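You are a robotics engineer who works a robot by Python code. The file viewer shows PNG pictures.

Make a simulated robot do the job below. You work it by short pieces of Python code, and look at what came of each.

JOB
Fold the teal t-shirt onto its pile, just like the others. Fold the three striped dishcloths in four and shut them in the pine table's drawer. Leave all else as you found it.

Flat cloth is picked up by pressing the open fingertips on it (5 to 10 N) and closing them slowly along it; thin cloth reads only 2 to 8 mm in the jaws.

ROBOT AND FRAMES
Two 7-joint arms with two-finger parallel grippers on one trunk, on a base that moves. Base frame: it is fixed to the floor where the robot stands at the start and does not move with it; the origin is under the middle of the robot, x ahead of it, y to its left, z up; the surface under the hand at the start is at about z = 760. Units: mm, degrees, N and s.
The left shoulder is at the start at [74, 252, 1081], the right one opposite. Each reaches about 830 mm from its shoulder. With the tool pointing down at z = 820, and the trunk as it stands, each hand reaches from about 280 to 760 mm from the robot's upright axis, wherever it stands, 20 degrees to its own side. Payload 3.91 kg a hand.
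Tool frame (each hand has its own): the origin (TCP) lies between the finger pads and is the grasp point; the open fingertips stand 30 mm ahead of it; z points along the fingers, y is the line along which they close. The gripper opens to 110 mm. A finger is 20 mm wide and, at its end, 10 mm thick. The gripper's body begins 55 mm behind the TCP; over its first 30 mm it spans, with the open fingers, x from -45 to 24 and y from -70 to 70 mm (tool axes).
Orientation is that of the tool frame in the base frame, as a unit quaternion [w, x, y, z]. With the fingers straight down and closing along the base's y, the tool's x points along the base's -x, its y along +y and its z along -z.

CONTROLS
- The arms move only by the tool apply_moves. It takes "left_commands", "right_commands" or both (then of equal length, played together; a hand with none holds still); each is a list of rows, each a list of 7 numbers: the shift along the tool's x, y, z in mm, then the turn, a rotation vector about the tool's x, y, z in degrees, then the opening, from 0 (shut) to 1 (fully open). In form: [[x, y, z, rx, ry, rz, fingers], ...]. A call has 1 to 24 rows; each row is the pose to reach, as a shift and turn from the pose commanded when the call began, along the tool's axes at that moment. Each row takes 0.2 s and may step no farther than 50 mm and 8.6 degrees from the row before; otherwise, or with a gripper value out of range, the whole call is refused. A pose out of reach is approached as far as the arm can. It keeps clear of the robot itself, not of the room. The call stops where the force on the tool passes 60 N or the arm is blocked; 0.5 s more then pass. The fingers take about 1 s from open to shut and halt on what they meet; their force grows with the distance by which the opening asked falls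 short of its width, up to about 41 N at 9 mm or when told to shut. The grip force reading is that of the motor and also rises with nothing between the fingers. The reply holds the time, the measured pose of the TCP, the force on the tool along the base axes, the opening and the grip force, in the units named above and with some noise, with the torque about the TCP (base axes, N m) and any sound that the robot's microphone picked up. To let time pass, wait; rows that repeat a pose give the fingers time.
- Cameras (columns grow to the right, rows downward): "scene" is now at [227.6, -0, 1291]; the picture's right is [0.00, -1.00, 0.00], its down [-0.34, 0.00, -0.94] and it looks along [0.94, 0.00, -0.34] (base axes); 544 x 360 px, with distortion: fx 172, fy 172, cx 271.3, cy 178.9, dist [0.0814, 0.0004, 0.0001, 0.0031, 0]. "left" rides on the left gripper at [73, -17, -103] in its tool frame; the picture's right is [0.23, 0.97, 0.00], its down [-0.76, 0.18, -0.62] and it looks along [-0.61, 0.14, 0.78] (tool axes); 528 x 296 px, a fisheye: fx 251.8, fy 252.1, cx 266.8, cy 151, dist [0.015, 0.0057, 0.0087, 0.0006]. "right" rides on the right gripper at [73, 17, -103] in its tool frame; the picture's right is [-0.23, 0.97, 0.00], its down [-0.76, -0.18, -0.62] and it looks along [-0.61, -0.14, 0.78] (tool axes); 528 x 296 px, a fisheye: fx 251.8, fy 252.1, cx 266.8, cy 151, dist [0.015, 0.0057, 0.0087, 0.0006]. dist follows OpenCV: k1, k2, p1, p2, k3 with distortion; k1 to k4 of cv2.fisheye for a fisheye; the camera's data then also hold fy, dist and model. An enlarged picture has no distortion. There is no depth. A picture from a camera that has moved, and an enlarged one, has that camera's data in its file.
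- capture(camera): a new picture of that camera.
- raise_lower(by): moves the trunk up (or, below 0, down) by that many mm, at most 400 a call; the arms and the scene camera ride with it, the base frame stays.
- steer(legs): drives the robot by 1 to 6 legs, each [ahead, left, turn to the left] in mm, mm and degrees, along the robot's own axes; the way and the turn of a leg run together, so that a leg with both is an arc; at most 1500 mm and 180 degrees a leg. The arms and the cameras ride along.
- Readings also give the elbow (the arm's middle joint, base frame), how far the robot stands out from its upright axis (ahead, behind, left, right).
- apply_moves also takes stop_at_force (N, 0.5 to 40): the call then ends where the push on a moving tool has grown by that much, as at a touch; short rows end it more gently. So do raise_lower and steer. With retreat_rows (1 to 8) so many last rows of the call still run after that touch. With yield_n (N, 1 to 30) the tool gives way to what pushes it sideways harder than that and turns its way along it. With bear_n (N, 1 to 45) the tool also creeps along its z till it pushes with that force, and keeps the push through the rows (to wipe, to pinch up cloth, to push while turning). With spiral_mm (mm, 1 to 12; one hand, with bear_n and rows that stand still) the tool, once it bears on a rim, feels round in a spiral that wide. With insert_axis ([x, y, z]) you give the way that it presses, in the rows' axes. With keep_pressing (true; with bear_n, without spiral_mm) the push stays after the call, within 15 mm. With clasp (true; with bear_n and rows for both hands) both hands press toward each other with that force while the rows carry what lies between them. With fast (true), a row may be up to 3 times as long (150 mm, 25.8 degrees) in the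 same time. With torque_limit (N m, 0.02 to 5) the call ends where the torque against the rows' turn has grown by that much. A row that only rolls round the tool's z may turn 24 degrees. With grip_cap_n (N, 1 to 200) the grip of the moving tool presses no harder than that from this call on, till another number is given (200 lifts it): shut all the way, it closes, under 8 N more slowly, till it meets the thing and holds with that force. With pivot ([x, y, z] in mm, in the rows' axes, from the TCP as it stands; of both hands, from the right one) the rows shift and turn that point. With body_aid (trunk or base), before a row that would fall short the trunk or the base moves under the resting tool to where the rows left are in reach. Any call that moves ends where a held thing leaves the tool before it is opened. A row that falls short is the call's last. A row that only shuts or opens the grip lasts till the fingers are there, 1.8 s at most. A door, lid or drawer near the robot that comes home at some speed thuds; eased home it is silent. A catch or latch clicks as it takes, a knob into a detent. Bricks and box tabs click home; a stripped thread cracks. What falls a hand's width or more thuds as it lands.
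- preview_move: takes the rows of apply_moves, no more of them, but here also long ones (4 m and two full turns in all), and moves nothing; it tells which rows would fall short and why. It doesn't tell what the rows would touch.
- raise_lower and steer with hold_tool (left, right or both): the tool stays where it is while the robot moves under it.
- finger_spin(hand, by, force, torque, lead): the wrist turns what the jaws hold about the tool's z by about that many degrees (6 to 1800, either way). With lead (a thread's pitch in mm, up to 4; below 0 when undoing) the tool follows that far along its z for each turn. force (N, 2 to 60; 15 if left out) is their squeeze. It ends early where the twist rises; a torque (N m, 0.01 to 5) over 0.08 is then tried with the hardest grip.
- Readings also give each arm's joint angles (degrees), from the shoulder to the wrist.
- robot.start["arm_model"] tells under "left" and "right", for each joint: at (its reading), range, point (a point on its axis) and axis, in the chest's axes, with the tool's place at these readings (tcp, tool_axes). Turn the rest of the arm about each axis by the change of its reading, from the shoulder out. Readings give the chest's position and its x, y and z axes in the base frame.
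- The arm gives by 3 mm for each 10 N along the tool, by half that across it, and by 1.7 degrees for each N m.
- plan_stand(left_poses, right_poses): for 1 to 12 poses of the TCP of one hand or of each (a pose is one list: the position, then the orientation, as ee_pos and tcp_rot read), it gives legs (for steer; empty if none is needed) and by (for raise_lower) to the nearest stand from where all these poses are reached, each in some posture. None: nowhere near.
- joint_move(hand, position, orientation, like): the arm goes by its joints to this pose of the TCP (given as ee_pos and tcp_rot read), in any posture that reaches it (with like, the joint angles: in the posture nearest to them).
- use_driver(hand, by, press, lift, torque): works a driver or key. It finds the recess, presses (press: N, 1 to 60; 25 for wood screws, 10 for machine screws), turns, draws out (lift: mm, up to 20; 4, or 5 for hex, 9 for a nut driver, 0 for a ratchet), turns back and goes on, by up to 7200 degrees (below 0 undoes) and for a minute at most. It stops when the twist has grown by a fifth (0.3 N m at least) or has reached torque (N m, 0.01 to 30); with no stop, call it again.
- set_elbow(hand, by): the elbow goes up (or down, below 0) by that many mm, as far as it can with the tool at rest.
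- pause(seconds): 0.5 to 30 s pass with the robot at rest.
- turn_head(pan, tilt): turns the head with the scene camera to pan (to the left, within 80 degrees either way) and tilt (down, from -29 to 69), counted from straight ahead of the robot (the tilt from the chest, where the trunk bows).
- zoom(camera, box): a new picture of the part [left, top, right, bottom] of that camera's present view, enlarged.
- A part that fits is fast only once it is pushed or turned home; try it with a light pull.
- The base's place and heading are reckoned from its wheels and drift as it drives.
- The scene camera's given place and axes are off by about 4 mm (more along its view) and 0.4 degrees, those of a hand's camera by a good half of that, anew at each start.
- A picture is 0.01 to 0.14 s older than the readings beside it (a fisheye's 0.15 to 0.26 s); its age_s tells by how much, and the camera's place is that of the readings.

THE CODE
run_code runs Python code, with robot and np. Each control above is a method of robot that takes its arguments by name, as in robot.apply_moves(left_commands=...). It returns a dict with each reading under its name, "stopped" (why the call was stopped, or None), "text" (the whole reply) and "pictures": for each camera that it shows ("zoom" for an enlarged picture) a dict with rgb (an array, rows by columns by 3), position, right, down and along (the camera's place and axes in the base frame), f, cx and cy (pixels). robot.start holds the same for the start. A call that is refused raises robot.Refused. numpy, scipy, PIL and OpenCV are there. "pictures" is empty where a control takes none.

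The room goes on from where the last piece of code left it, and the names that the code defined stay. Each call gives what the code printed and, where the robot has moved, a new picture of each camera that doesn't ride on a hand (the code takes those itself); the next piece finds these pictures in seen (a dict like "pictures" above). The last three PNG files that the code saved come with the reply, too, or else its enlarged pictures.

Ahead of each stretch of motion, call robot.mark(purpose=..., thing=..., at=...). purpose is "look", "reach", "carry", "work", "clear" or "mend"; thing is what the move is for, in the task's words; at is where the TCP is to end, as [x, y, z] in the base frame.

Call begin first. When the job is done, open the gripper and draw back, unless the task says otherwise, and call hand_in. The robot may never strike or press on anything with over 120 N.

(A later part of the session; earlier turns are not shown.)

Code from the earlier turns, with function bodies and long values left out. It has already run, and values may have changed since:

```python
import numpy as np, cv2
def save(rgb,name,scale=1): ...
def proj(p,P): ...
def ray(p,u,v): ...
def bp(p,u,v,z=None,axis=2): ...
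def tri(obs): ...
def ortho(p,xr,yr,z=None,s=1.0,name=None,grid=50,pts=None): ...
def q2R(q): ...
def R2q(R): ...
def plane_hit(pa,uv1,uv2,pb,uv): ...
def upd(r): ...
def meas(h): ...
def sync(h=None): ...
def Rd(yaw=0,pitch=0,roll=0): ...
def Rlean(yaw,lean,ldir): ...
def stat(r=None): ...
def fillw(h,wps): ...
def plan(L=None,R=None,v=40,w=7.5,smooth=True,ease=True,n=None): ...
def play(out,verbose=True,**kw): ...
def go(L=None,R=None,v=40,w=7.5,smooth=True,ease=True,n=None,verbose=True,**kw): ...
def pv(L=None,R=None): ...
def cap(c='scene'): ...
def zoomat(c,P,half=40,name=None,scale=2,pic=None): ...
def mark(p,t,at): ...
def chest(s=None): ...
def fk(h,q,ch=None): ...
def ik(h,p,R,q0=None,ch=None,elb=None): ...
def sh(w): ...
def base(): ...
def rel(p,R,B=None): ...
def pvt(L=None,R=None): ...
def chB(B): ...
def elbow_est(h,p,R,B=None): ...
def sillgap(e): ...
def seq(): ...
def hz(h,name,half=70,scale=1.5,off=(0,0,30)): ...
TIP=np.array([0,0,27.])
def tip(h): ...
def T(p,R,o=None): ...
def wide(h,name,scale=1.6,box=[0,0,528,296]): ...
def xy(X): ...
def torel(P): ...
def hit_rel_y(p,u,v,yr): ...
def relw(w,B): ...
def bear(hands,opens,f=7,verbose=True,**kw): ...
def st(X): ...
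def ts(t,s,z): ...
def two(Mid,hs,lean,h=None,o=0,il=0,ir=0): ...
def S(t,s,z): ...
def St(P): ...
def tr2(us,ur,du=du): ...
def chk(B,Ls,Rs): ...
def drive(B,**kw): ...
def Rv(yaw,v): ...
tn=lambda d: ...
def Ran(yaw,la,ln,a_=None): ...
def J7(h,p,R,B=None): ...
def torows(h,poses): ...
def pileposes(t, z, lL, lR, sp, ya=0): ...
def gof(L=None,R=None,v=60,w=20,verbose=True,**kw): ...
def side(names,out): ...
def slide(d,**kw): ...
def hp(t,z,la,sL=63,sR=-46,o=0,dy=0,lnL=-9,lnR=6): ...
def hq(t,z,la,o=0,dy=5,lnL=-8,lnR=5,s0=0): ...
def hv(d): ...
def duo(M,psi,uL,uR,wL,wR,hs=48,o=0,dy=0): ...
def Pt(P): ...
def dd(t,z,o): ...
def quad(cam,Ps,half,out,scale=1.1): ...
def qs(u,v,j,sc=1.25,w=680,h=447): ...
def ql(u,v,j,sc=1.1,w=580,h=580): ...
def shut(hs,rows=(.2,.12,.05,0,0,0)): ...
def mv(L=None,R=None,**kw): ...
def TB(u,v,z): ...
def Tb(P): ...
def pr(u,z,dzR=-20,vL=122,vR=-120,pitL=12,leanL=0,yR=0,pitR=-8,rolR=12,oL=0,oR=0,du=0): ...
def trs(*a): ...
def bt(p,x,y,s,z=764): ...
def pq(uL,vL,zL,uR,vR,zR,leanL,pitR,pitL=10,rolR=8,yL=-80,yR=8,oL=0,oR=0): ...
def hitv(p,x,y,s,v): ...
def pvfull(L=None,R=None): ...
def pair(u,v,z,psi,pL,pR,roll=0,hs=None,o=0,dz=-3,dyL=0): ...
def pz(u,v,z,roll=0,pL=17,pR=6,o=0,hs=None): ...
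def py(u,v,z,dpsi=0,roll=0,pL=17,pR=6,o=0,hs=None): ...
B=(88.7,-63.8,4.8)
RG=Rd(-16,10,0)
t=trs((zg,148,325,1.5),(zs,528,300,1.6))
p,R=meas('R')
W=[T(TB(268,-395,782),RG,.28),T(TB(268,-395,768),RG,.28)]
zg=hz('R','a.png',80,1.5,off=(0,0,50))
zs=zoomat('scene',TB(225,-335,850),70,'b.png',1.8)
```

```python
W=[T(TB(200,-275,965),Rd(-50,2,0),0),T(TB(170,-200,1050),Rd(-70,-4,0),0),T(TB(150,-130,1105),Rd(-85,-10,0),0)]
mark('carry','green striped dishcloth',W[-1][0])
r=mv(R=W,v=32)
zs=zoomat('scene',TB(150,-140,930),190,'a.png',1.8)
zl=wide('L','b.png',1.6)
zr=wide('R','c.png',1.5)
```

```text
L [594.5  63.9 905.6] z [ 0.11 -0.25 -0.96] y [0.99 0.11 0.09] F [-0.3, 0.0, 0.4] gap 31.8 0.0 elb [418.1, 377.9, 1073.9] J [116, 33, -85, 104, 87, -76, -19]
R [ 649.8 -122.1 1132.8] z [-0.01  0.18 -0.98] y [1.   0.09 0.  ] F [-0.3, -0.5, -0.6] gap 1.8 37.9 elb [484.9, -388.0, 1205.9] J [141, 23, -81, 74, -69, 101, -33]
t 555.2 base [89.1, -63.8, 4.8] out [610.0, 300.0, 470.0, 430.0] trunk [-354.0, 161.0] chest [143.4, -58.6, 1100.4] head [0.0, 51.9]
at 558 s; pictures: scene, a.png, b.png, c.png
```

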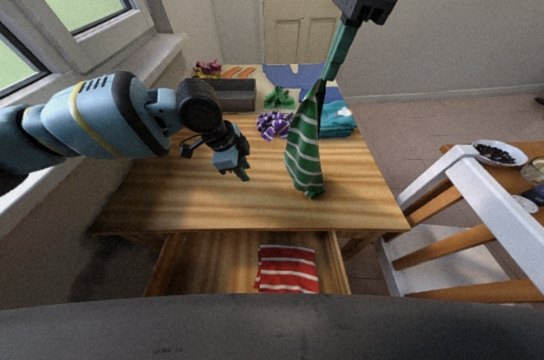

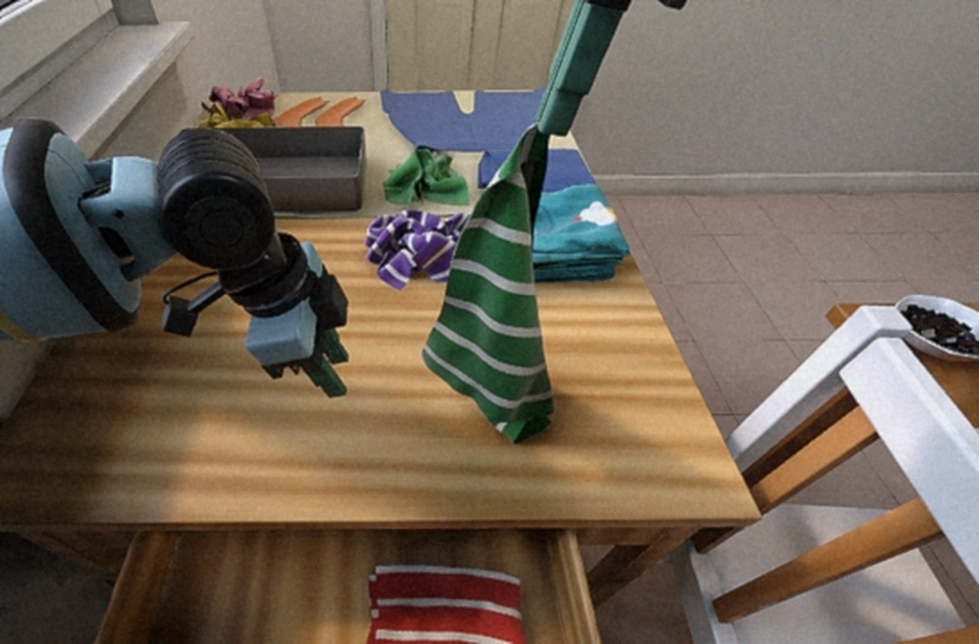

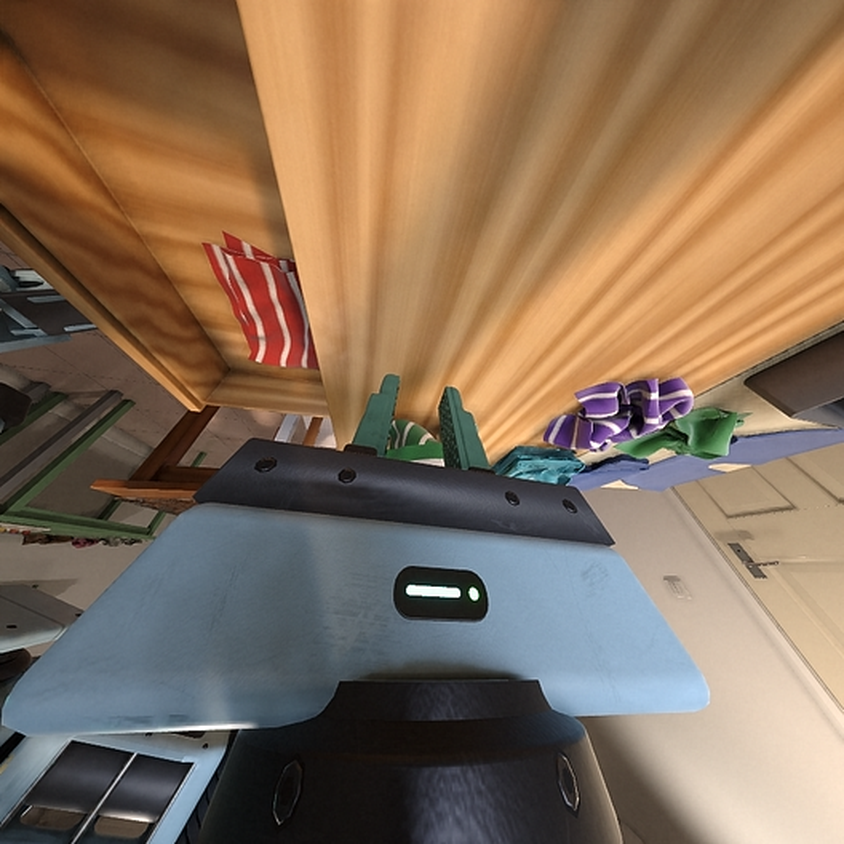

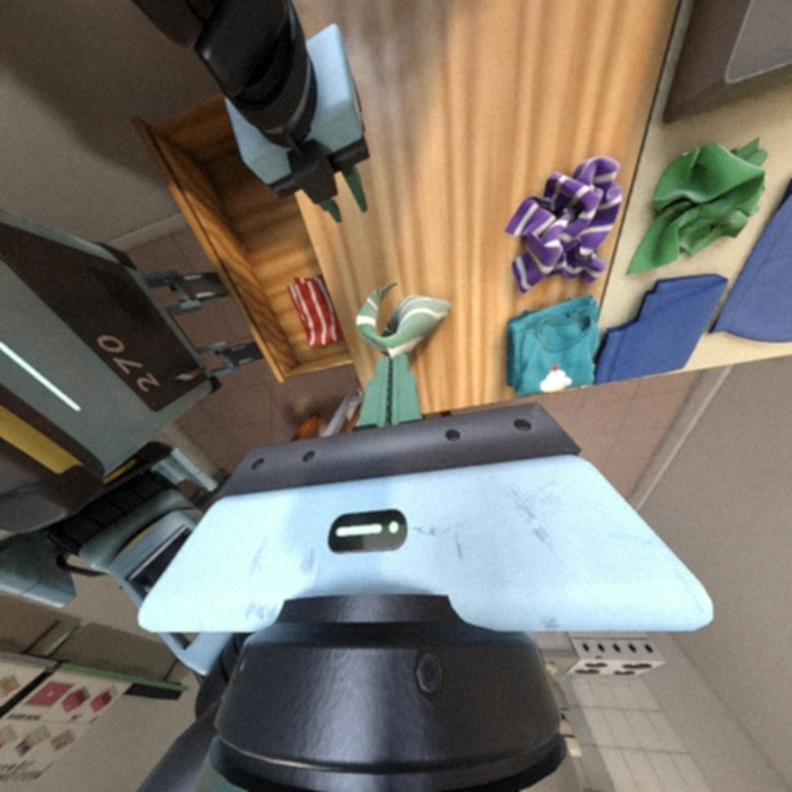

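```python
zs=zoomat('scene',TB(150,-70,880),75,'a.png',1.9)
zr=zoomat('right',TB(150,-70,880),140,'b.png',1.7)
```

```text
at 560 s; pictures: a.png, b.png
```

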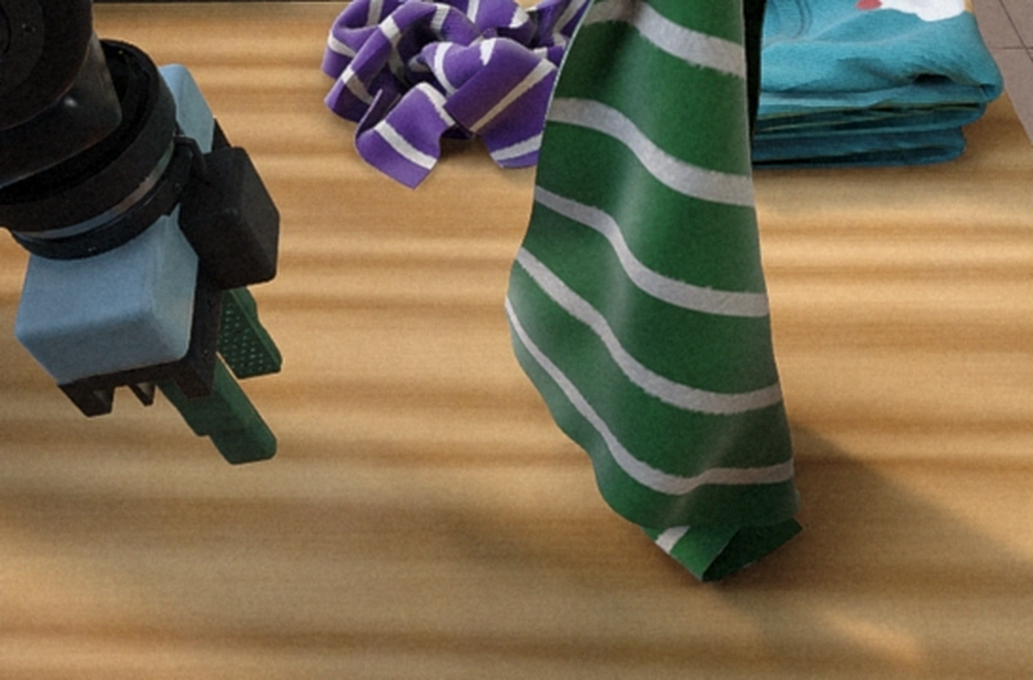

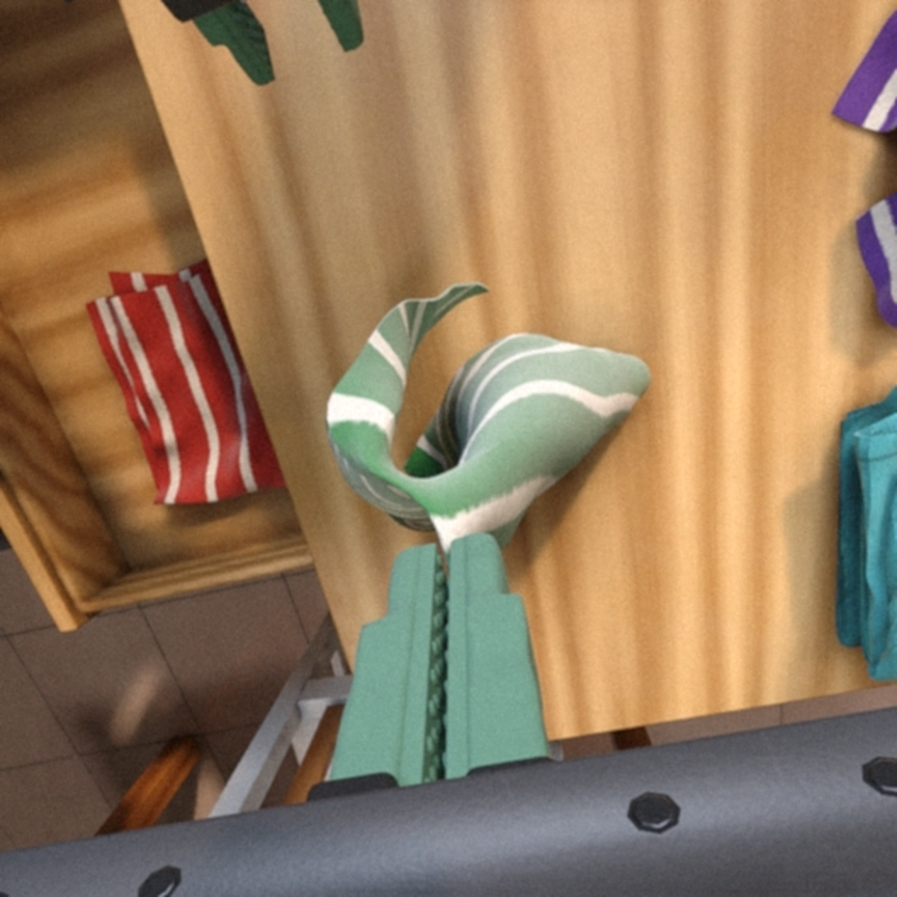

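```python
p,R=meas('L')
n=trs((zs,255,461,1.9),(zr,263,83,1.7));f=trs((zs,262,374,1.9),(zr,353,49,1.7))
tn_,tf_=p+R.apply([0,-20,30]),p+R.apply([0,20,30])
print(Tb(n[0]),Tb(tn_),n[1],Tb(f[0]),Tb(tf_),f[1])
for nm,a in [('corner',((zs,514,350,1.9),(zr,487,290,1.7))),('stripe7 end',((zs,506,300,1.9),(zr,465,283,1.7))),('stripe6 end',((zs,521,252,1.9),(zr,438,296,1.7))),('stripe5',((zs,536,190,1.9),(zr,418,300,1.7))),('stripe4',((zs,549,108,1.9),(zr,402,304,1.7)))]:
    t=trs(*a);print(nm,Tb(t[0]),t[1],np.linalg.norm(t[0]-tip('R')).round())
```

```text
[ 87.6  38.1 874. ] [ 91.2  46.9 875. ] [1.2, 1.2] [130.7  38.7 877.4] [131.   48.  878.5] [1.2, 1.2]
corner [169.7 -64.9 851.3] [3.7, 3.7] 263.0
stripe7 end [159.8 -60.3 892.9] [2.1, 2.1] 224.0
stripe6 end [148.2 -64.3 930.8] [1.6, 1.6] 186.0
stripe5 [142.2 -66.6 966.8] [2.3, 2.3] 152.0
stripe4 [ 139.8  -68.5 1004.2] [2.0, 2.0] 119.0
at 560 s; pictures: none, as the robot has not moved
```

```python
C=TB(165,-54,866)
RC=Rd(-102,56,0);zc_=RC.apply([0,0,1])
G=C+12*np.array([*hv(-102)[:2],0])+[0,0,3]
W=[T(TB(140,25,895),Rd(-94,38,2),.34),T(G-42*zc_,RC,.36)]
chk(B,W+[T(G,RC)],[])
mark('reach','green striped dishcloth',T(G,RC)[0])
r=mv(L=W,v=28)
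zl=zoomat('left',C,70,'a.png',1.5)
zs=zoomat('scene',C,55,'b.png',1.8)
zr=zoomat('right',C,90,'c.png',1.4)
```

```text
(88.7, -63.8, 4.8) L d492 w(559,188) sg121 | L d569 w(630,170) sg137 | L d569 w(620,136) sg145
L [668.8   3.6 908.1] z [-0.17 -0.81 -0.56] y [ 0.98 -0.21  0.  ] F [0.2, -0.1, 0.5] gap 37.8 0.0 elb [437.0, 314.8, 996.0] J [101, 21, -68, 66, 120, -73, -71]
R [ 649.9 -122.1 1132.5] z [-0.01  0.18 -0.98] y [1.   0.09 0.  ] F [-0.4, -0.6, -0.5] gap 1.8 37.4 elb [484.9, -388.0, 1205.9] J [141, 23, -81, 74, -69, 101, -33]
t 562.8 base [89.1, -63.8, 4.8] out [690.0, 300.0, 420.0, 430.0] trunk [-354.0, 161.0] chest [143.6, -58.7, 1100.0] head [0.0, 51.9]
at 563 s; pictures: scene, a.png, b.png, c.png
```

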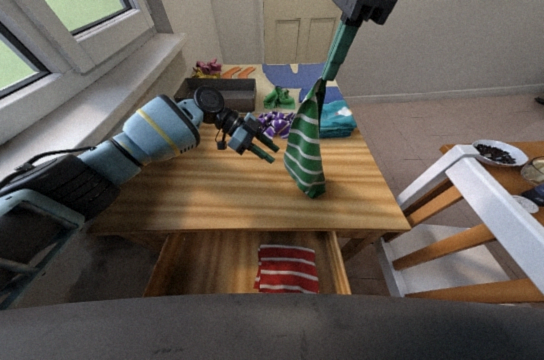

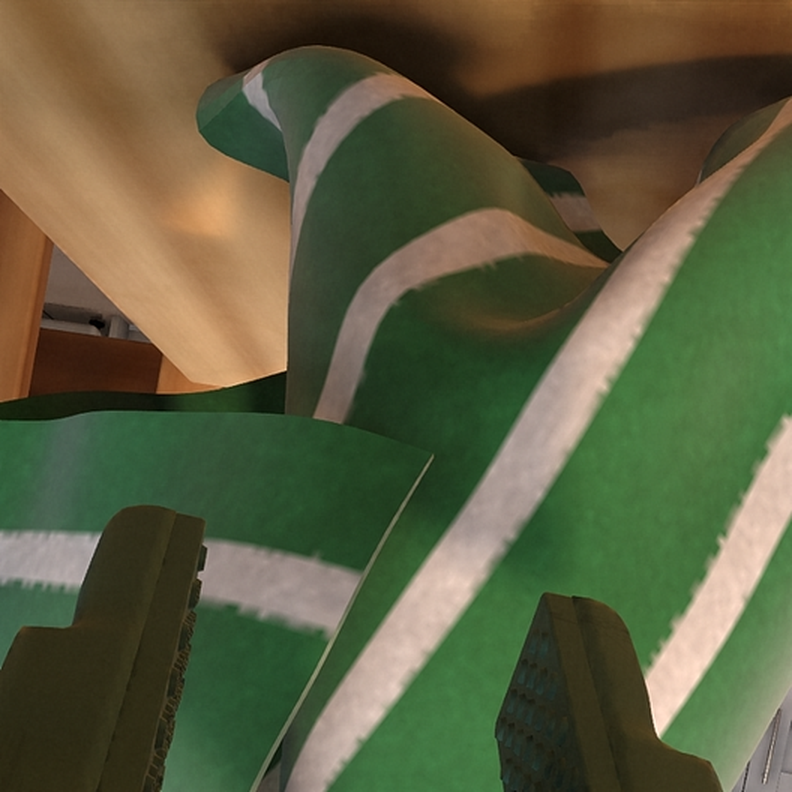

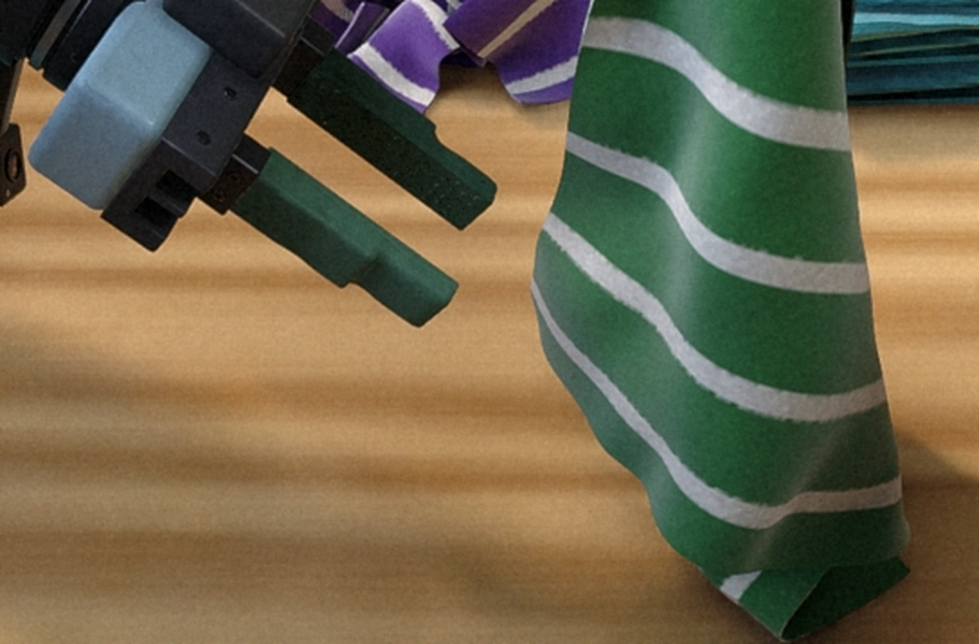

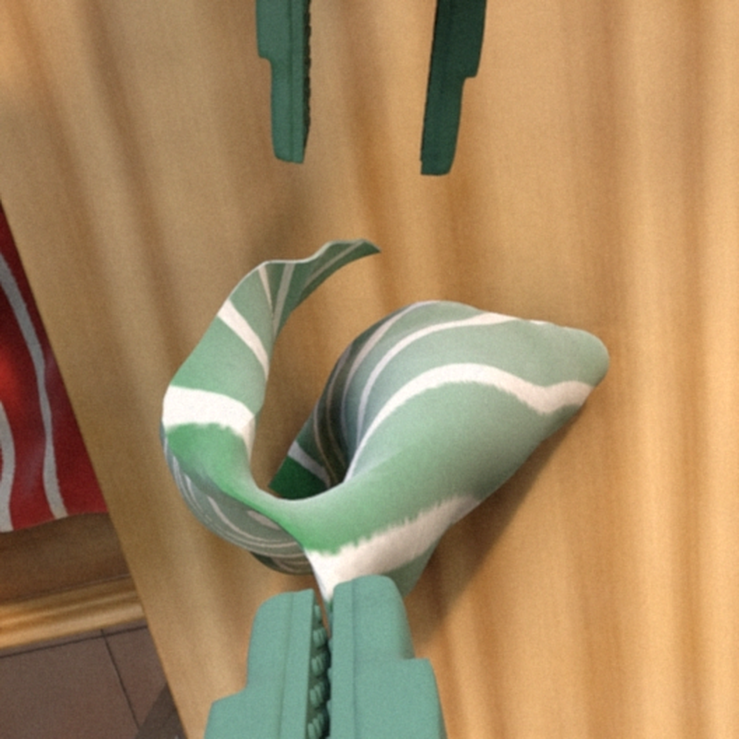

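```python
p,R=meas('L');hw=37.8/2
# offsets of the other cameras against the left hand's own frame
def off(pic,P,x,y,s):
    o=np.array(pic['position'],float);d=ray(pic,x/s,y/s);d=d[1] if isinstance(d,tuple) else d;d=d/np.linalg.norm(d)
    return P-(o+d*np.dot(P-o,d))
oR=(off(zr,p+R.apply([0,-hw-5,30]),288,161,1.4)+off(zr,p+R.apply([0,hw+5,30]),437,174,1.4))/2
oS=(off(zs,p+R.apply([0,-hw-5,30]),438,305,1.8)+off(zs,p+R.apply([0,hw+5,30]),479,208,1.8))/2
print(oR,oS)
def sh(pic,o): q=dict(pic);q['position']=list(np.array(pic['position'],float)+o);return q
zr_,zs_=sh(zr,oR),sh(zs,oS)
for nm,a in [('corner',((zl,433,455,1.5),(zr_,381,251,1.4))),('s7',((zl,345,605,1.5),(zr_,358,240,1.4))),('s7 s',((zl,345,605,1.5),(zs_,533,292,1.8)))]:
    t=trs(*a);print(nm,Tb(t[0]),t[1])
Cc=trs((zl,433,455,1.5),(zr_,381,251,1.4))[0]
print('corner in scene',np.array(proj(zs_,Cc))*1.8)
for x,y in [(300,417),(150,411),(0,420)]:
    print([np.round(hitv(zl,x,y,1.5,v))[[0,2]].tolist()+list((np.array(proj(zr_,TB(*hitv(zl,x,y,1.5,v))))*1.4).round())+list((np.array(proj(zs_,TB(*hitv(zl,x,y,1.5,v))))*1.8).round()) for v in (-60,-70,-80,-90)])
```

```text
[2.8091922  6.49961153 0.61401948] [-0.36931854  6.34737614 -0.04015201]
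corner [171.2 -58.6 865.9] [0.7, 0.7]
s7 [163.6 -54.5 889.1] [0.8, 0.8]
s7 s [160.2 -59.5 887.1] [2.1, 2.1]
corner in scene [527.16674574 306.5952645 ]
[[150.0, 863.0, np.float64(326.0), np.float64(269.0), np.float64(533.0), np.float64(358.0)], [147.0, 861.0, np.float64(325.0), np.float64(300.0), np.float64(563.0), np.float64(368.0)], [145.0, 858.0, np.float64(324.0), np.float64(330.0), np.float64(592.0), np.float64(379.0)], [142.0, 856.0, np.float64(324.0), np.float64(358.0), np.float64(622.0), np.float64(390.0)]]
[[128.0, 866.0, np.float64(268.0), np.float64(284.0), np.float64(537.0), np.float64(404.0)], [124.0, 863.0, np.float64(266.0), np.float64(315.0), np.float64(567.0), np.float64(418.0)], [120.0, 861.0, np.float64(263.0), np.float64(345.0), np.float64(598.0), np.float64(432.0)], [116.0, 858.0, np.float64(261.0), np.float64(374.0), np.float64(629.0), np.float64(446.0)]]
[[105.0, 870.0, np.float64(209.0), np.float64(298.0), np.float64(541.0), np.float64(450.0)], [99.0, 868.0, np.float64(204.0), np.float64(330.0), np.float64(573.0), np.float64(467.0)], [94.0, 866.0, np.float64(200.0), np.float64(361.0), np.float64(605.0), np.float64(485.0)], [89.0, 864.0, np.float64(195.0), np.float64(390.0), np.float64(638.0), np.float64(502.0)]]
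at 563 s; pictures: none, as the robot has not moved
```

```python
RC=Rd(-98,56,0);zc_=RC.apply([0,0,1])
mark('reach','green striped dishcloth',T(TB(115,-75,869),RC)[0])
r=mv(L=[T(TB(125,-22,896),RC,.36)],R=[T(TB(158,-128,1108),Rd(-22,-4,8),0)],v=20,w=7)
robot.pause(seconds=0.5)
zl=zoomat('left',TB(120,-65,870),90,'a.png',1.5)
zs=zoomat('scene',TB(120,-65,870),60,'b.png',1.8)
zr=zoomat('right',TB(130,-70,870),110,'c.png',1.4)
```

```text
L [619.2  10.6 911.3] z [-0.12 -0.82 -0.56] y [ 0.99 -0.14  0.  ] F [0.4, -0.5, 0.2] gap 37.8 0.1 elb [406.9, 364.9, 985.0] J [98, 31, -68, 86, 116, -65, -60]
R [ 658.  -118.5 1135.3] z [-0.01  0.16 -0.99] y [0.38 0.91 0.14] F [-0.3, -0.5, -0.4] gap 1.8 37.4 elb [488.0, -375.1, 1206.1] J [140, 21, -81, 70, -71, 103, -97]
t 565.8 base [89.1, -63.7, 4.8] out [630.0, 300.0, 480.0, 420.0] trunk [-354.0, 161.0] chest [143.7, -58.8, 1099.8] head [0.0, 51.9]
at 567 s; pictures: scene, a.png, b.png, c.png
```

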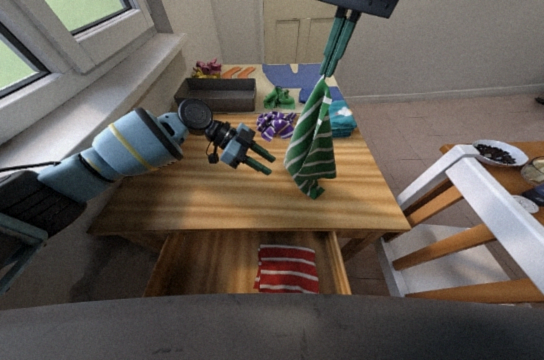

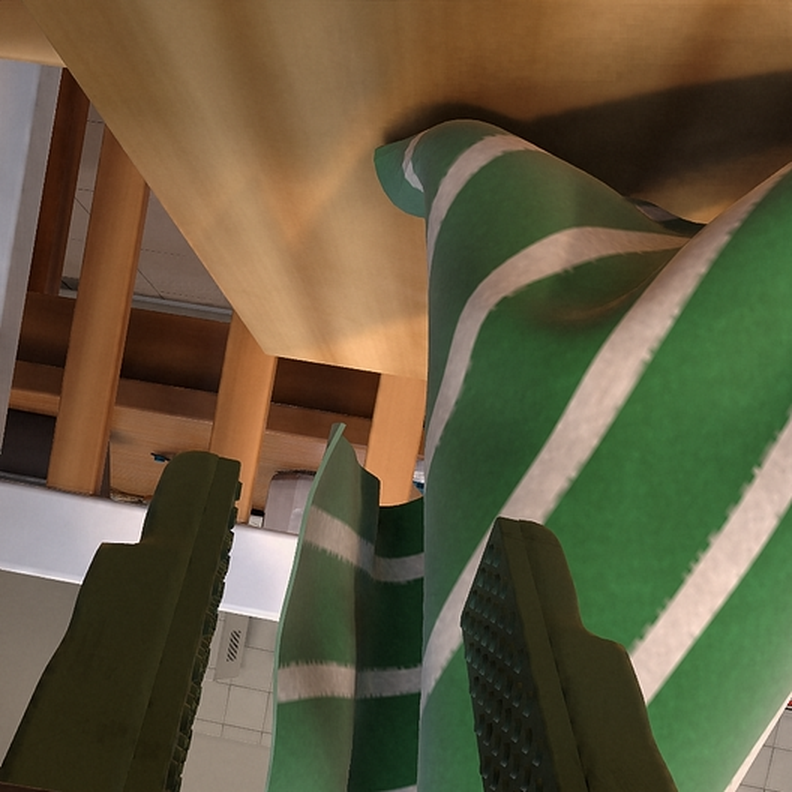

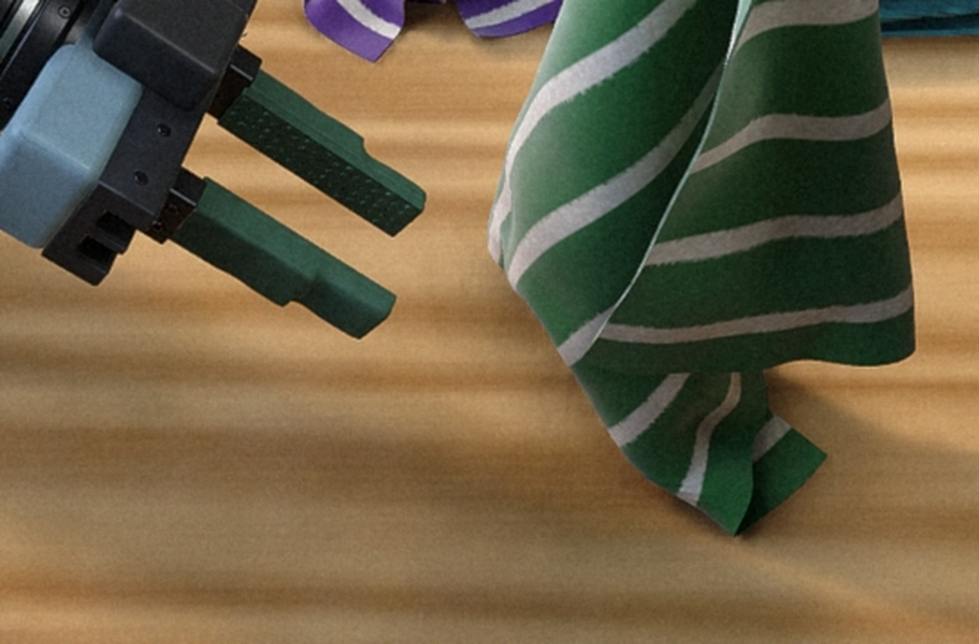

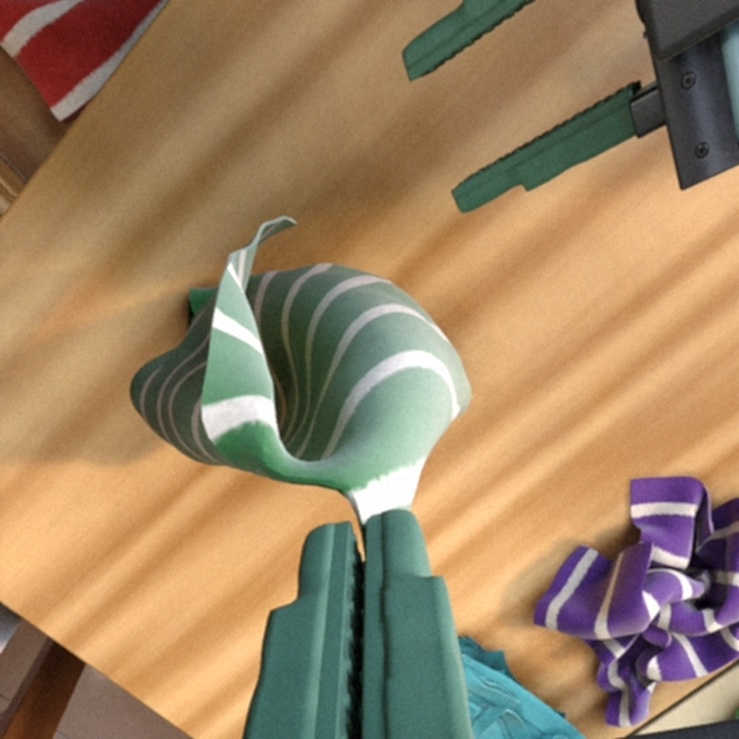

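```python
p,R=meas('L')
oR=(off(zr,p+R.apply([0,-hw-5,30]),405,66,1.4)+off(zr,p+R.apply([0,hw+5,30]),456,201,1.4))/2
oS=(off(zs,p+R.apply([0,-hw-5,30]),377,318,1.8)+off(zs,p+R.apply([0,hw+5,30]),408,217,1.8))/2
zr_,zs_=sh(zr,oR),sh(zs,oS);print(oR,oS)
for nm,a in [('corner r',((zl,340,424,1.5),(zr_,296,222,1.4))),('corner s',((zl,340,424,1.5),(zs_,578,364,1.8))),('s7 s',((zl,305,520,1.5),(zs_,602,328,1.8))),('s6 s',((zl,277,685,1.5),(zs_,646,256,1.8)))]:
    t=trs(*a);print(nm,Tb(t[0]),t[1])
print(bt(zr_,350,268,1.4,880),bt(zr_,300,268,1.4,860))
```

```text
[1.657808   7.98703031 1.58754005] [-0.44149899  6.2536394   0.06744802]
corner r [107.5 -86.  865.8] [1.4, 1.4]
corner s [105.1 -88.9 864.7] [0.7, 0.7]
s7 s [100.9 -93.9 888. ] [0.3, 0.3]
s6 s [  98.7 -102.8  927.8] [1.0, 1.0]
[138. -80. 880.] [124. -98. 860.]
at 567 s; pictures: none, as the robot has not moved
```

```python
RC=Rd(-93,58,0);zc_=RC.apply([0,0,1]);G=TB(103,-101,869)
mark('reach','green striped dishcloth',T(G,RC)[0])
r=mv(L=[T(G-38*zc_,RC,.27),T(G,RC,.27)],v=18,verbose=False)
zl0=hz('L','b.png',45,1.3)
shut('L',rows=(.18,.1,0,0));stat()
zl=hz('L','a.png',45,1.3)
zs=zoomat('scene',G,50,'c.png',1.6)
```

```text
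L [602.  -69.2 883.5] z [-0.04 -0.85 -0.53] y [ 1.   -0.05  0.  ] F [0.2, -0.3, 0.5] gap 1.8 40.8 elb [418.0, 332.3, 965.2] J [95, 25, -73, 90, 108, -51, -49]
R [ 658.  -118.5 1135.2] z [-0.01  0.15 -0.99] y [0.38 0.91 0.14] F [-0.1, -0.6, -0.6] gap 1.8 37.2 elb [488.0, -375.1, 1206.1] J [140, 21, -81, 70, -71, 103, -97]
t 571.2 base [89.1, -63.8, 4.8] out [620.0, 300.0, 440.0, 420.0] trunk [-354.0, 161.0] chest [143.7, -58.7, 1099.7] head [0.0, 51.9]
at 571 s; pictures: scene, b.png, a.png, c.png
```

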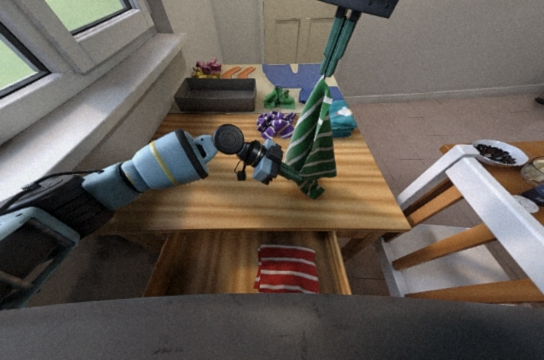

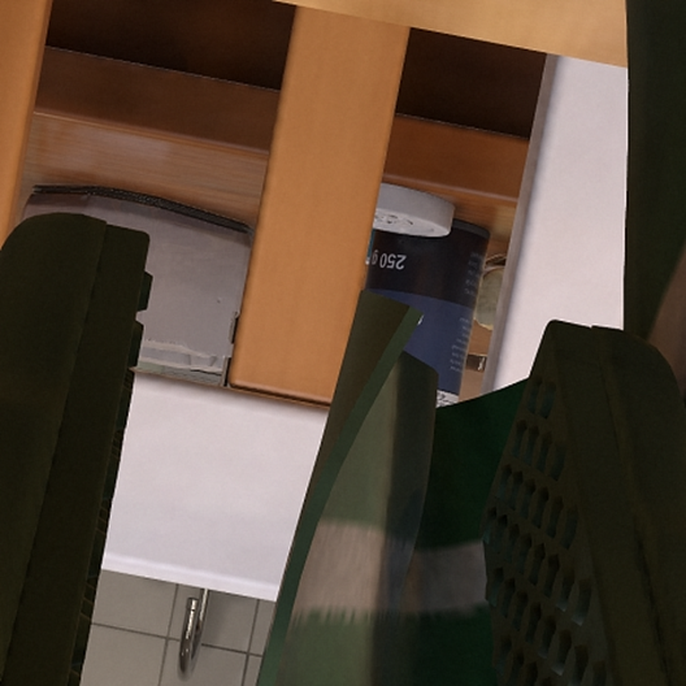

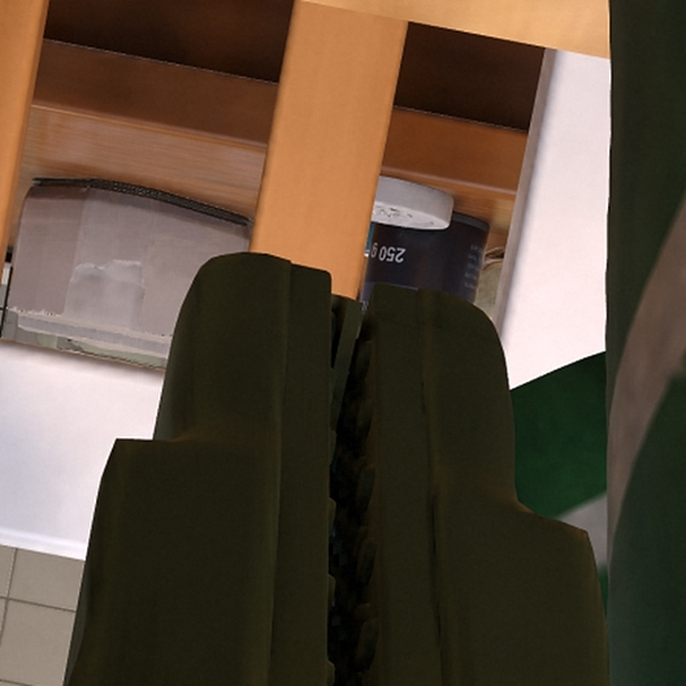

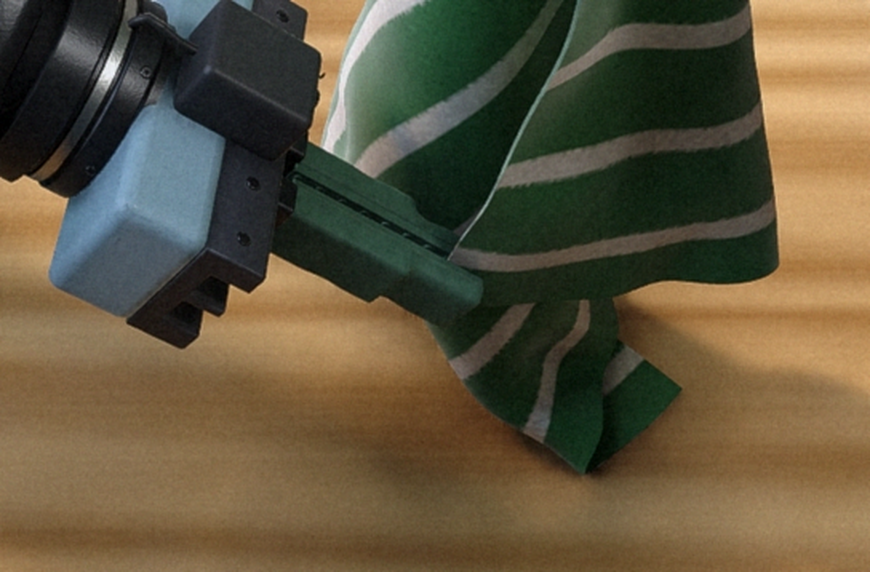

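```python
def pp(u,z,vc=-40,sp=248,lean=0,pL=10,pR=-10,dpsi=0,oL=0,oR=0,dz=0):
    M=TB(u,vc,z);d=hv(-85.3+dpsi)
    return T(M-sp/2*d,Rd(-85.3+dpsi,pL,lean),oL),T(M+sp/2*d+[0,0,dz],Rd(-85.3+dpsi,pR,lean),oR)
Wl=[T(TB(92,-25,905),Rd(-91,50,0),0),T(TB(85,45,985),Rd(-88,36,0),0),T(TB(70,78,1090),Rd(-86,22,0),0),pp(35,1168,sp=244,pL=14)[0],pp(-40,1165,pL=14,lean=-3)[0]]
Wr=[T(TB(150,-132,1112),Rd(-38,-6,6),0),T(TB(125,-142,1130),Rd(-58,-8,3),0),T(TB(85,-155,1155),Rd(-76,-10,0),0),pp(35,1168,sp=244)[1],pp(-40,1165,lean=-3)[1]]
print([round(np.linalg.norm((a[0]+a[1].apply(TIP))-(b[0]+b[1].apply(TIP)))) for a,b in zip(Wl,Wr)])
for a,b in zip(Wl,Wr): chk(B,[a],[b])
mark('work','green striped dishcloth',Wl[-1][0])
r=mv(L=Wl,R=Wr,v=34)
zl=wide('L','a.png',1.4);zr=wide('R','b.png',1.4)
zs=zoomat('scene',TB(-40,-40,950),260,'c.png',1.6)
```

```text
[240, 240, 242, 244, 248]
(88.7, -63.8, 4.8) L d453 w(515,170) sg107 | R d553 w(557,-134)
(88.7, -63.8, 4.8) L d434 w(498,202) sg166 | R d539 w(535,-144)
(88.7, -63.8, 4.8) L d457 w(477,189) sg237 | R d516 w(497,-162)
(88.7, -63.8, 4.8) L d477 w(441,164) sg287 | R d478 w(441,-170)
(88.7, -63.8, 4.8) L d427 w(378,166) sg285 | R d428 w(377,-172)
L [ 443.2   87.7 1191.4] z [-0.03 -0.25 -0.97] y [ 1.    0.07 -0.05] F [0.4, -0.2, 0.2] gap 1.8 40.8 elb [372.2, 393.1, 1225.0] J [146, 37, -68, 108, 129, -102, -5]
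R [ 464.6 -171.  1192. ] z [-0.07  0.17 -0.98] y [ 0.99  0.1  -0.05] F [-0.5, -0.4, -0.3] gap 1.8 37.7 elb [416.9, -479.0, 1254.0] J [156, 39, -80, 107, -46, 101, -11]
t 574.9 base [89.1, -63.7, 4.8] out [430.0, 300.0, 500.0, 510.0] trunk [-354.0, 161.0] chest [143.8, -58.7, 1100.3] head [0.0, 51.9]
at 577 s; pictures: scene, a.png, b.png, c.png
```

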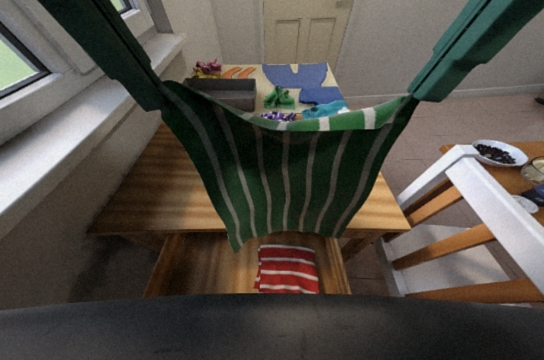

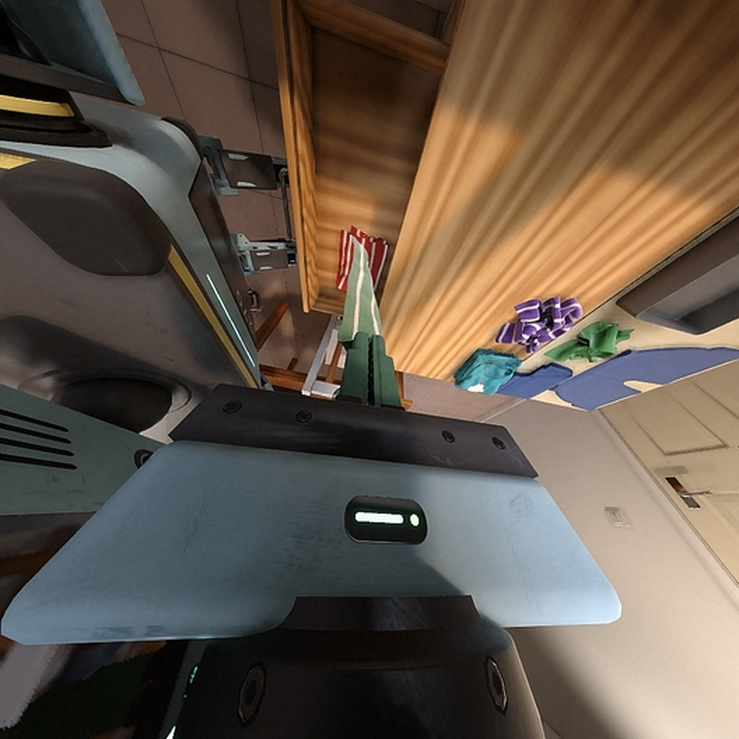

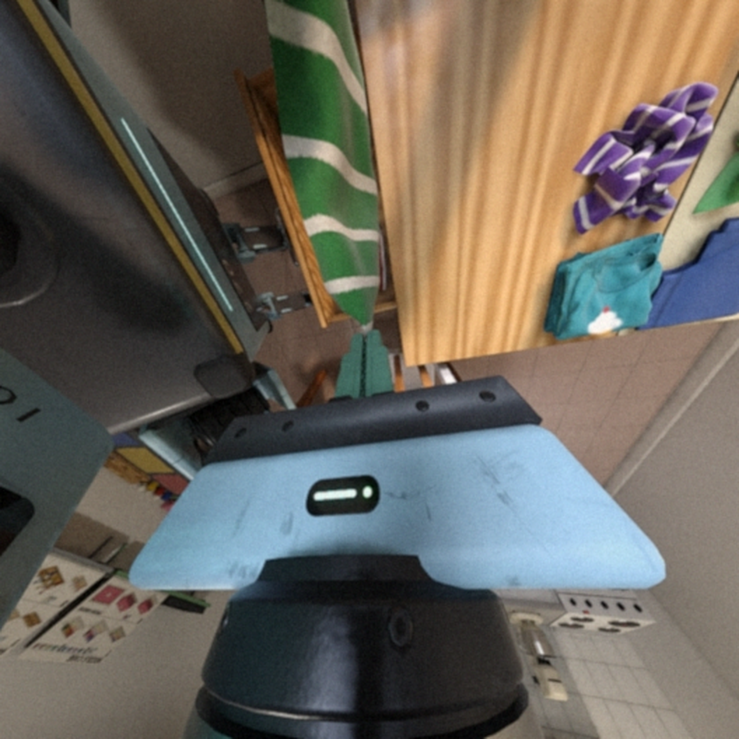

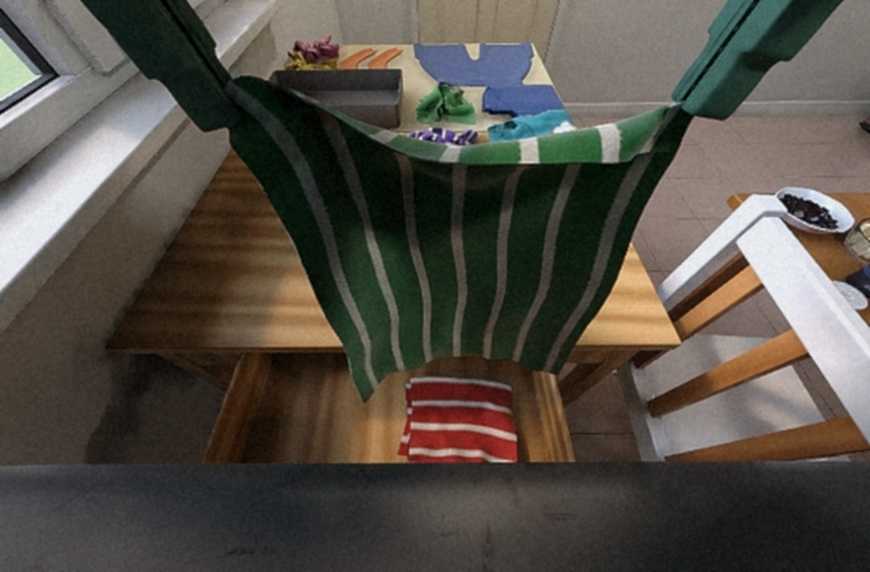

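```python
SP=258
W=[pp(-48,1130,sp=SP,pL=13,lean=-3),pp(-40,1090,sp=SP,pL=12),pp(20,1082,sp=SP),pp(105,1070,sp=SP,lean=4),pp(190,1028,sp=SP,lean=10),pp(255,968,sp=SP,lean=17)]
for w in W: chk(B,[w[0]],[w[1]])
mark('work','green striped dishcloth',W[-1][0][0])
r=mv(L=[w[0] for w in W],R=[w[1] for w in W],v=28)
zs=zoomat('scene',TB(150,-40,800),220,'c.png',1.7)
zl=zoomat('left',TB(110,40,770),150,'a.png',1.4)
zr=zoomat('right',TB(110,-110,770),170,'b.png',1.4)
```

```text
(88.7, -63.8, 4.8) L d398 w(370,168) sg268 | R d398 w(369,-177)
(88.7, -63.8, 4.8) L d373 w(366,164) sg247 | R d371 w(366,-177)
(88.7, -63.8, 4.8) L d421 w(426,157) sg242 | R d416 w(426,-177)
(88.7, -63.8, 4.8) L d476 w(496,156) sg237 | R d472 w(496,-177)
(88.7, -63.8, 4.8) L d518 w(559,156) sg220 | R d514 w(558,-176)
(88.7, -63.8, 4.8) L d541 w(598,155) sg194 | R d537 w(597,-175)
L [728.5 113.9 994.3] z [ 0.3  -0.15 -0.94] y [0.95 0.13 0.29] F [-0.2, 0.1, 0.4] gap 1.8 41.1 elb [439.1, 338.9, 1125.0] J [126, 26, -85, 76, 86, -80, -37]
R [ 750.5 -152.4  994.3] z [ 0.27  0.19 -0.94] y [0.96 0.03 0.29] F [-0.3, 0.2, 0.0] gap 1.8 37.6 elb [492.1, -416.0, 1152.0] J [132, 28, -95, 77, -86, 74, -39]
t 581.8 base [89.1, -63.8, 4.8] out [690.0, 310.0, 440.0, 460.0] trunk [-354.0, 161.0] chest [143.8, -58.8, 1099.0] head [0.0, 51.9]
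at 582 s; pictures: scene, c.png, a.png, b.png
```

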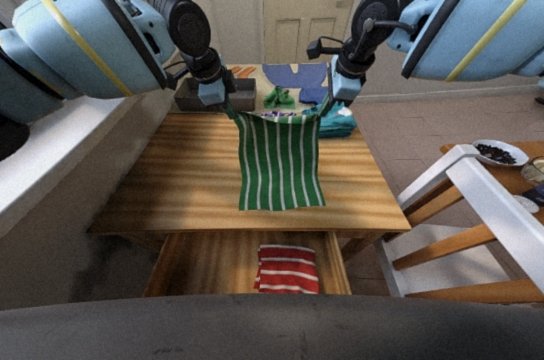

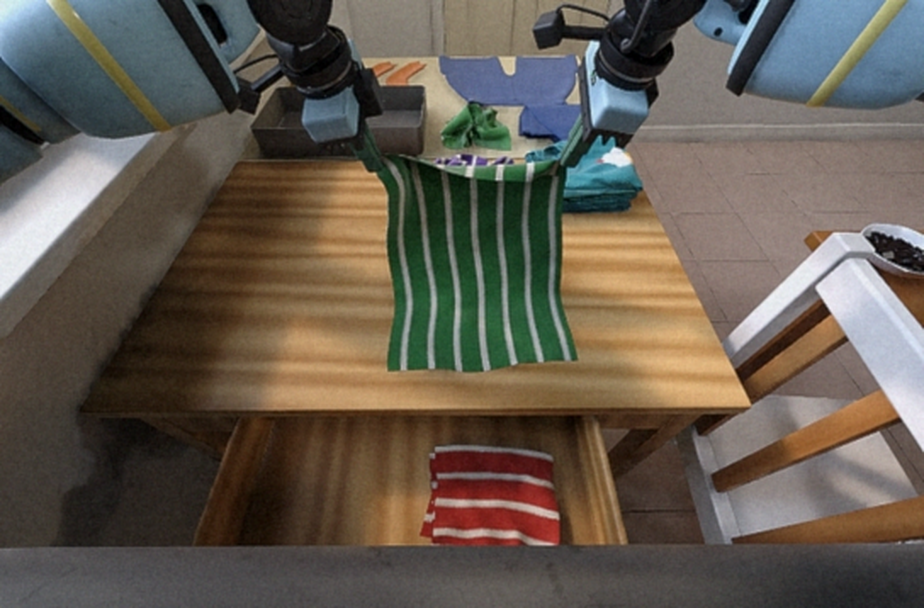

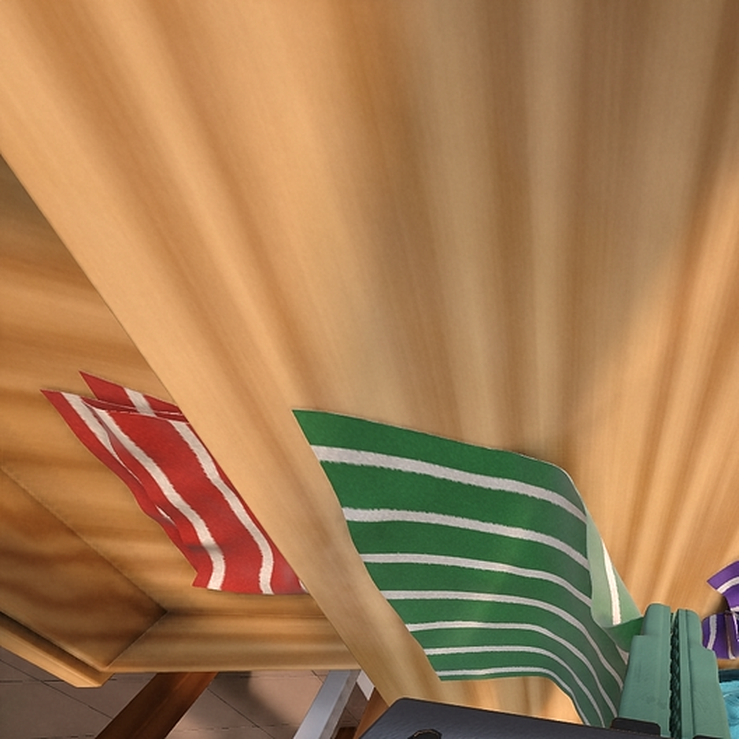

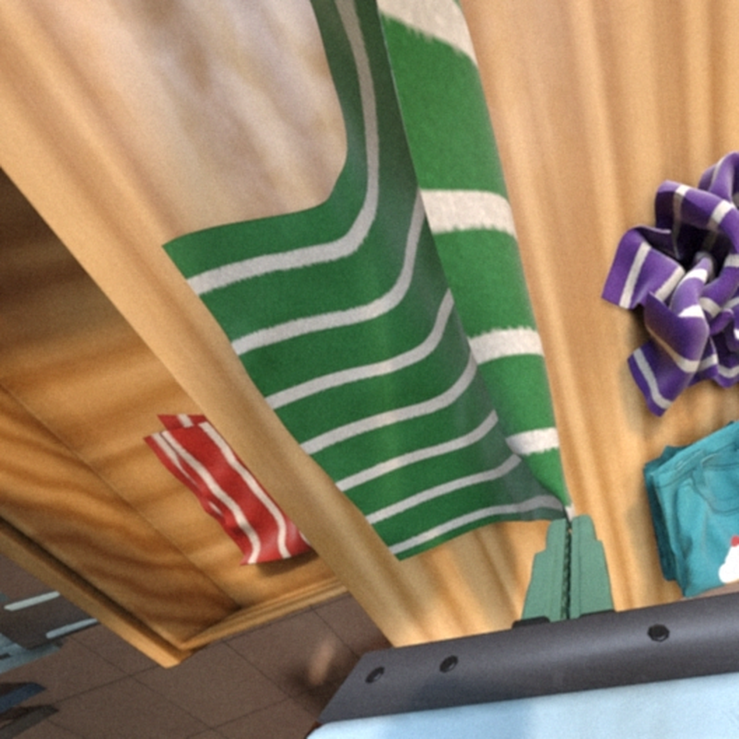

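```python
print('scene',bt(zs,387,371,1.7),bt(zs,578,360,1.7),bt(zs,486,371,1.7))
print('left',bt(zl,292,409,1.4),bt(zl,441,680,1.4),bt(zl,555,462,1.4))
print('right',bt(zr,162,245,1.4),bt(zr,399,560,1.4),bt(zr,325,203,1.4))
print(Tb(tip('L')),Tb(tip('R')))
za=hz('L','a.png',50,1.4);zb=hz('R','b.png',50,1.4);zc=zoomat('scene',TB(255,-40,950),150,'c.png',1.8)
```

```text
scene [ 58.  74. 764.] [  76. -201.  764.] [ 58. -67. 764.]
left [ 47.  77. 764.] [  65. -207.  764.] [206.  80. 764.]
right [ 53.  77. 764.] [  71. -195.  764.] [173.  80. 764.]
[255.  89. 968.] [ 255. -169.  968.]
at 582 s; pictures: a.png, b.png, c.png
```

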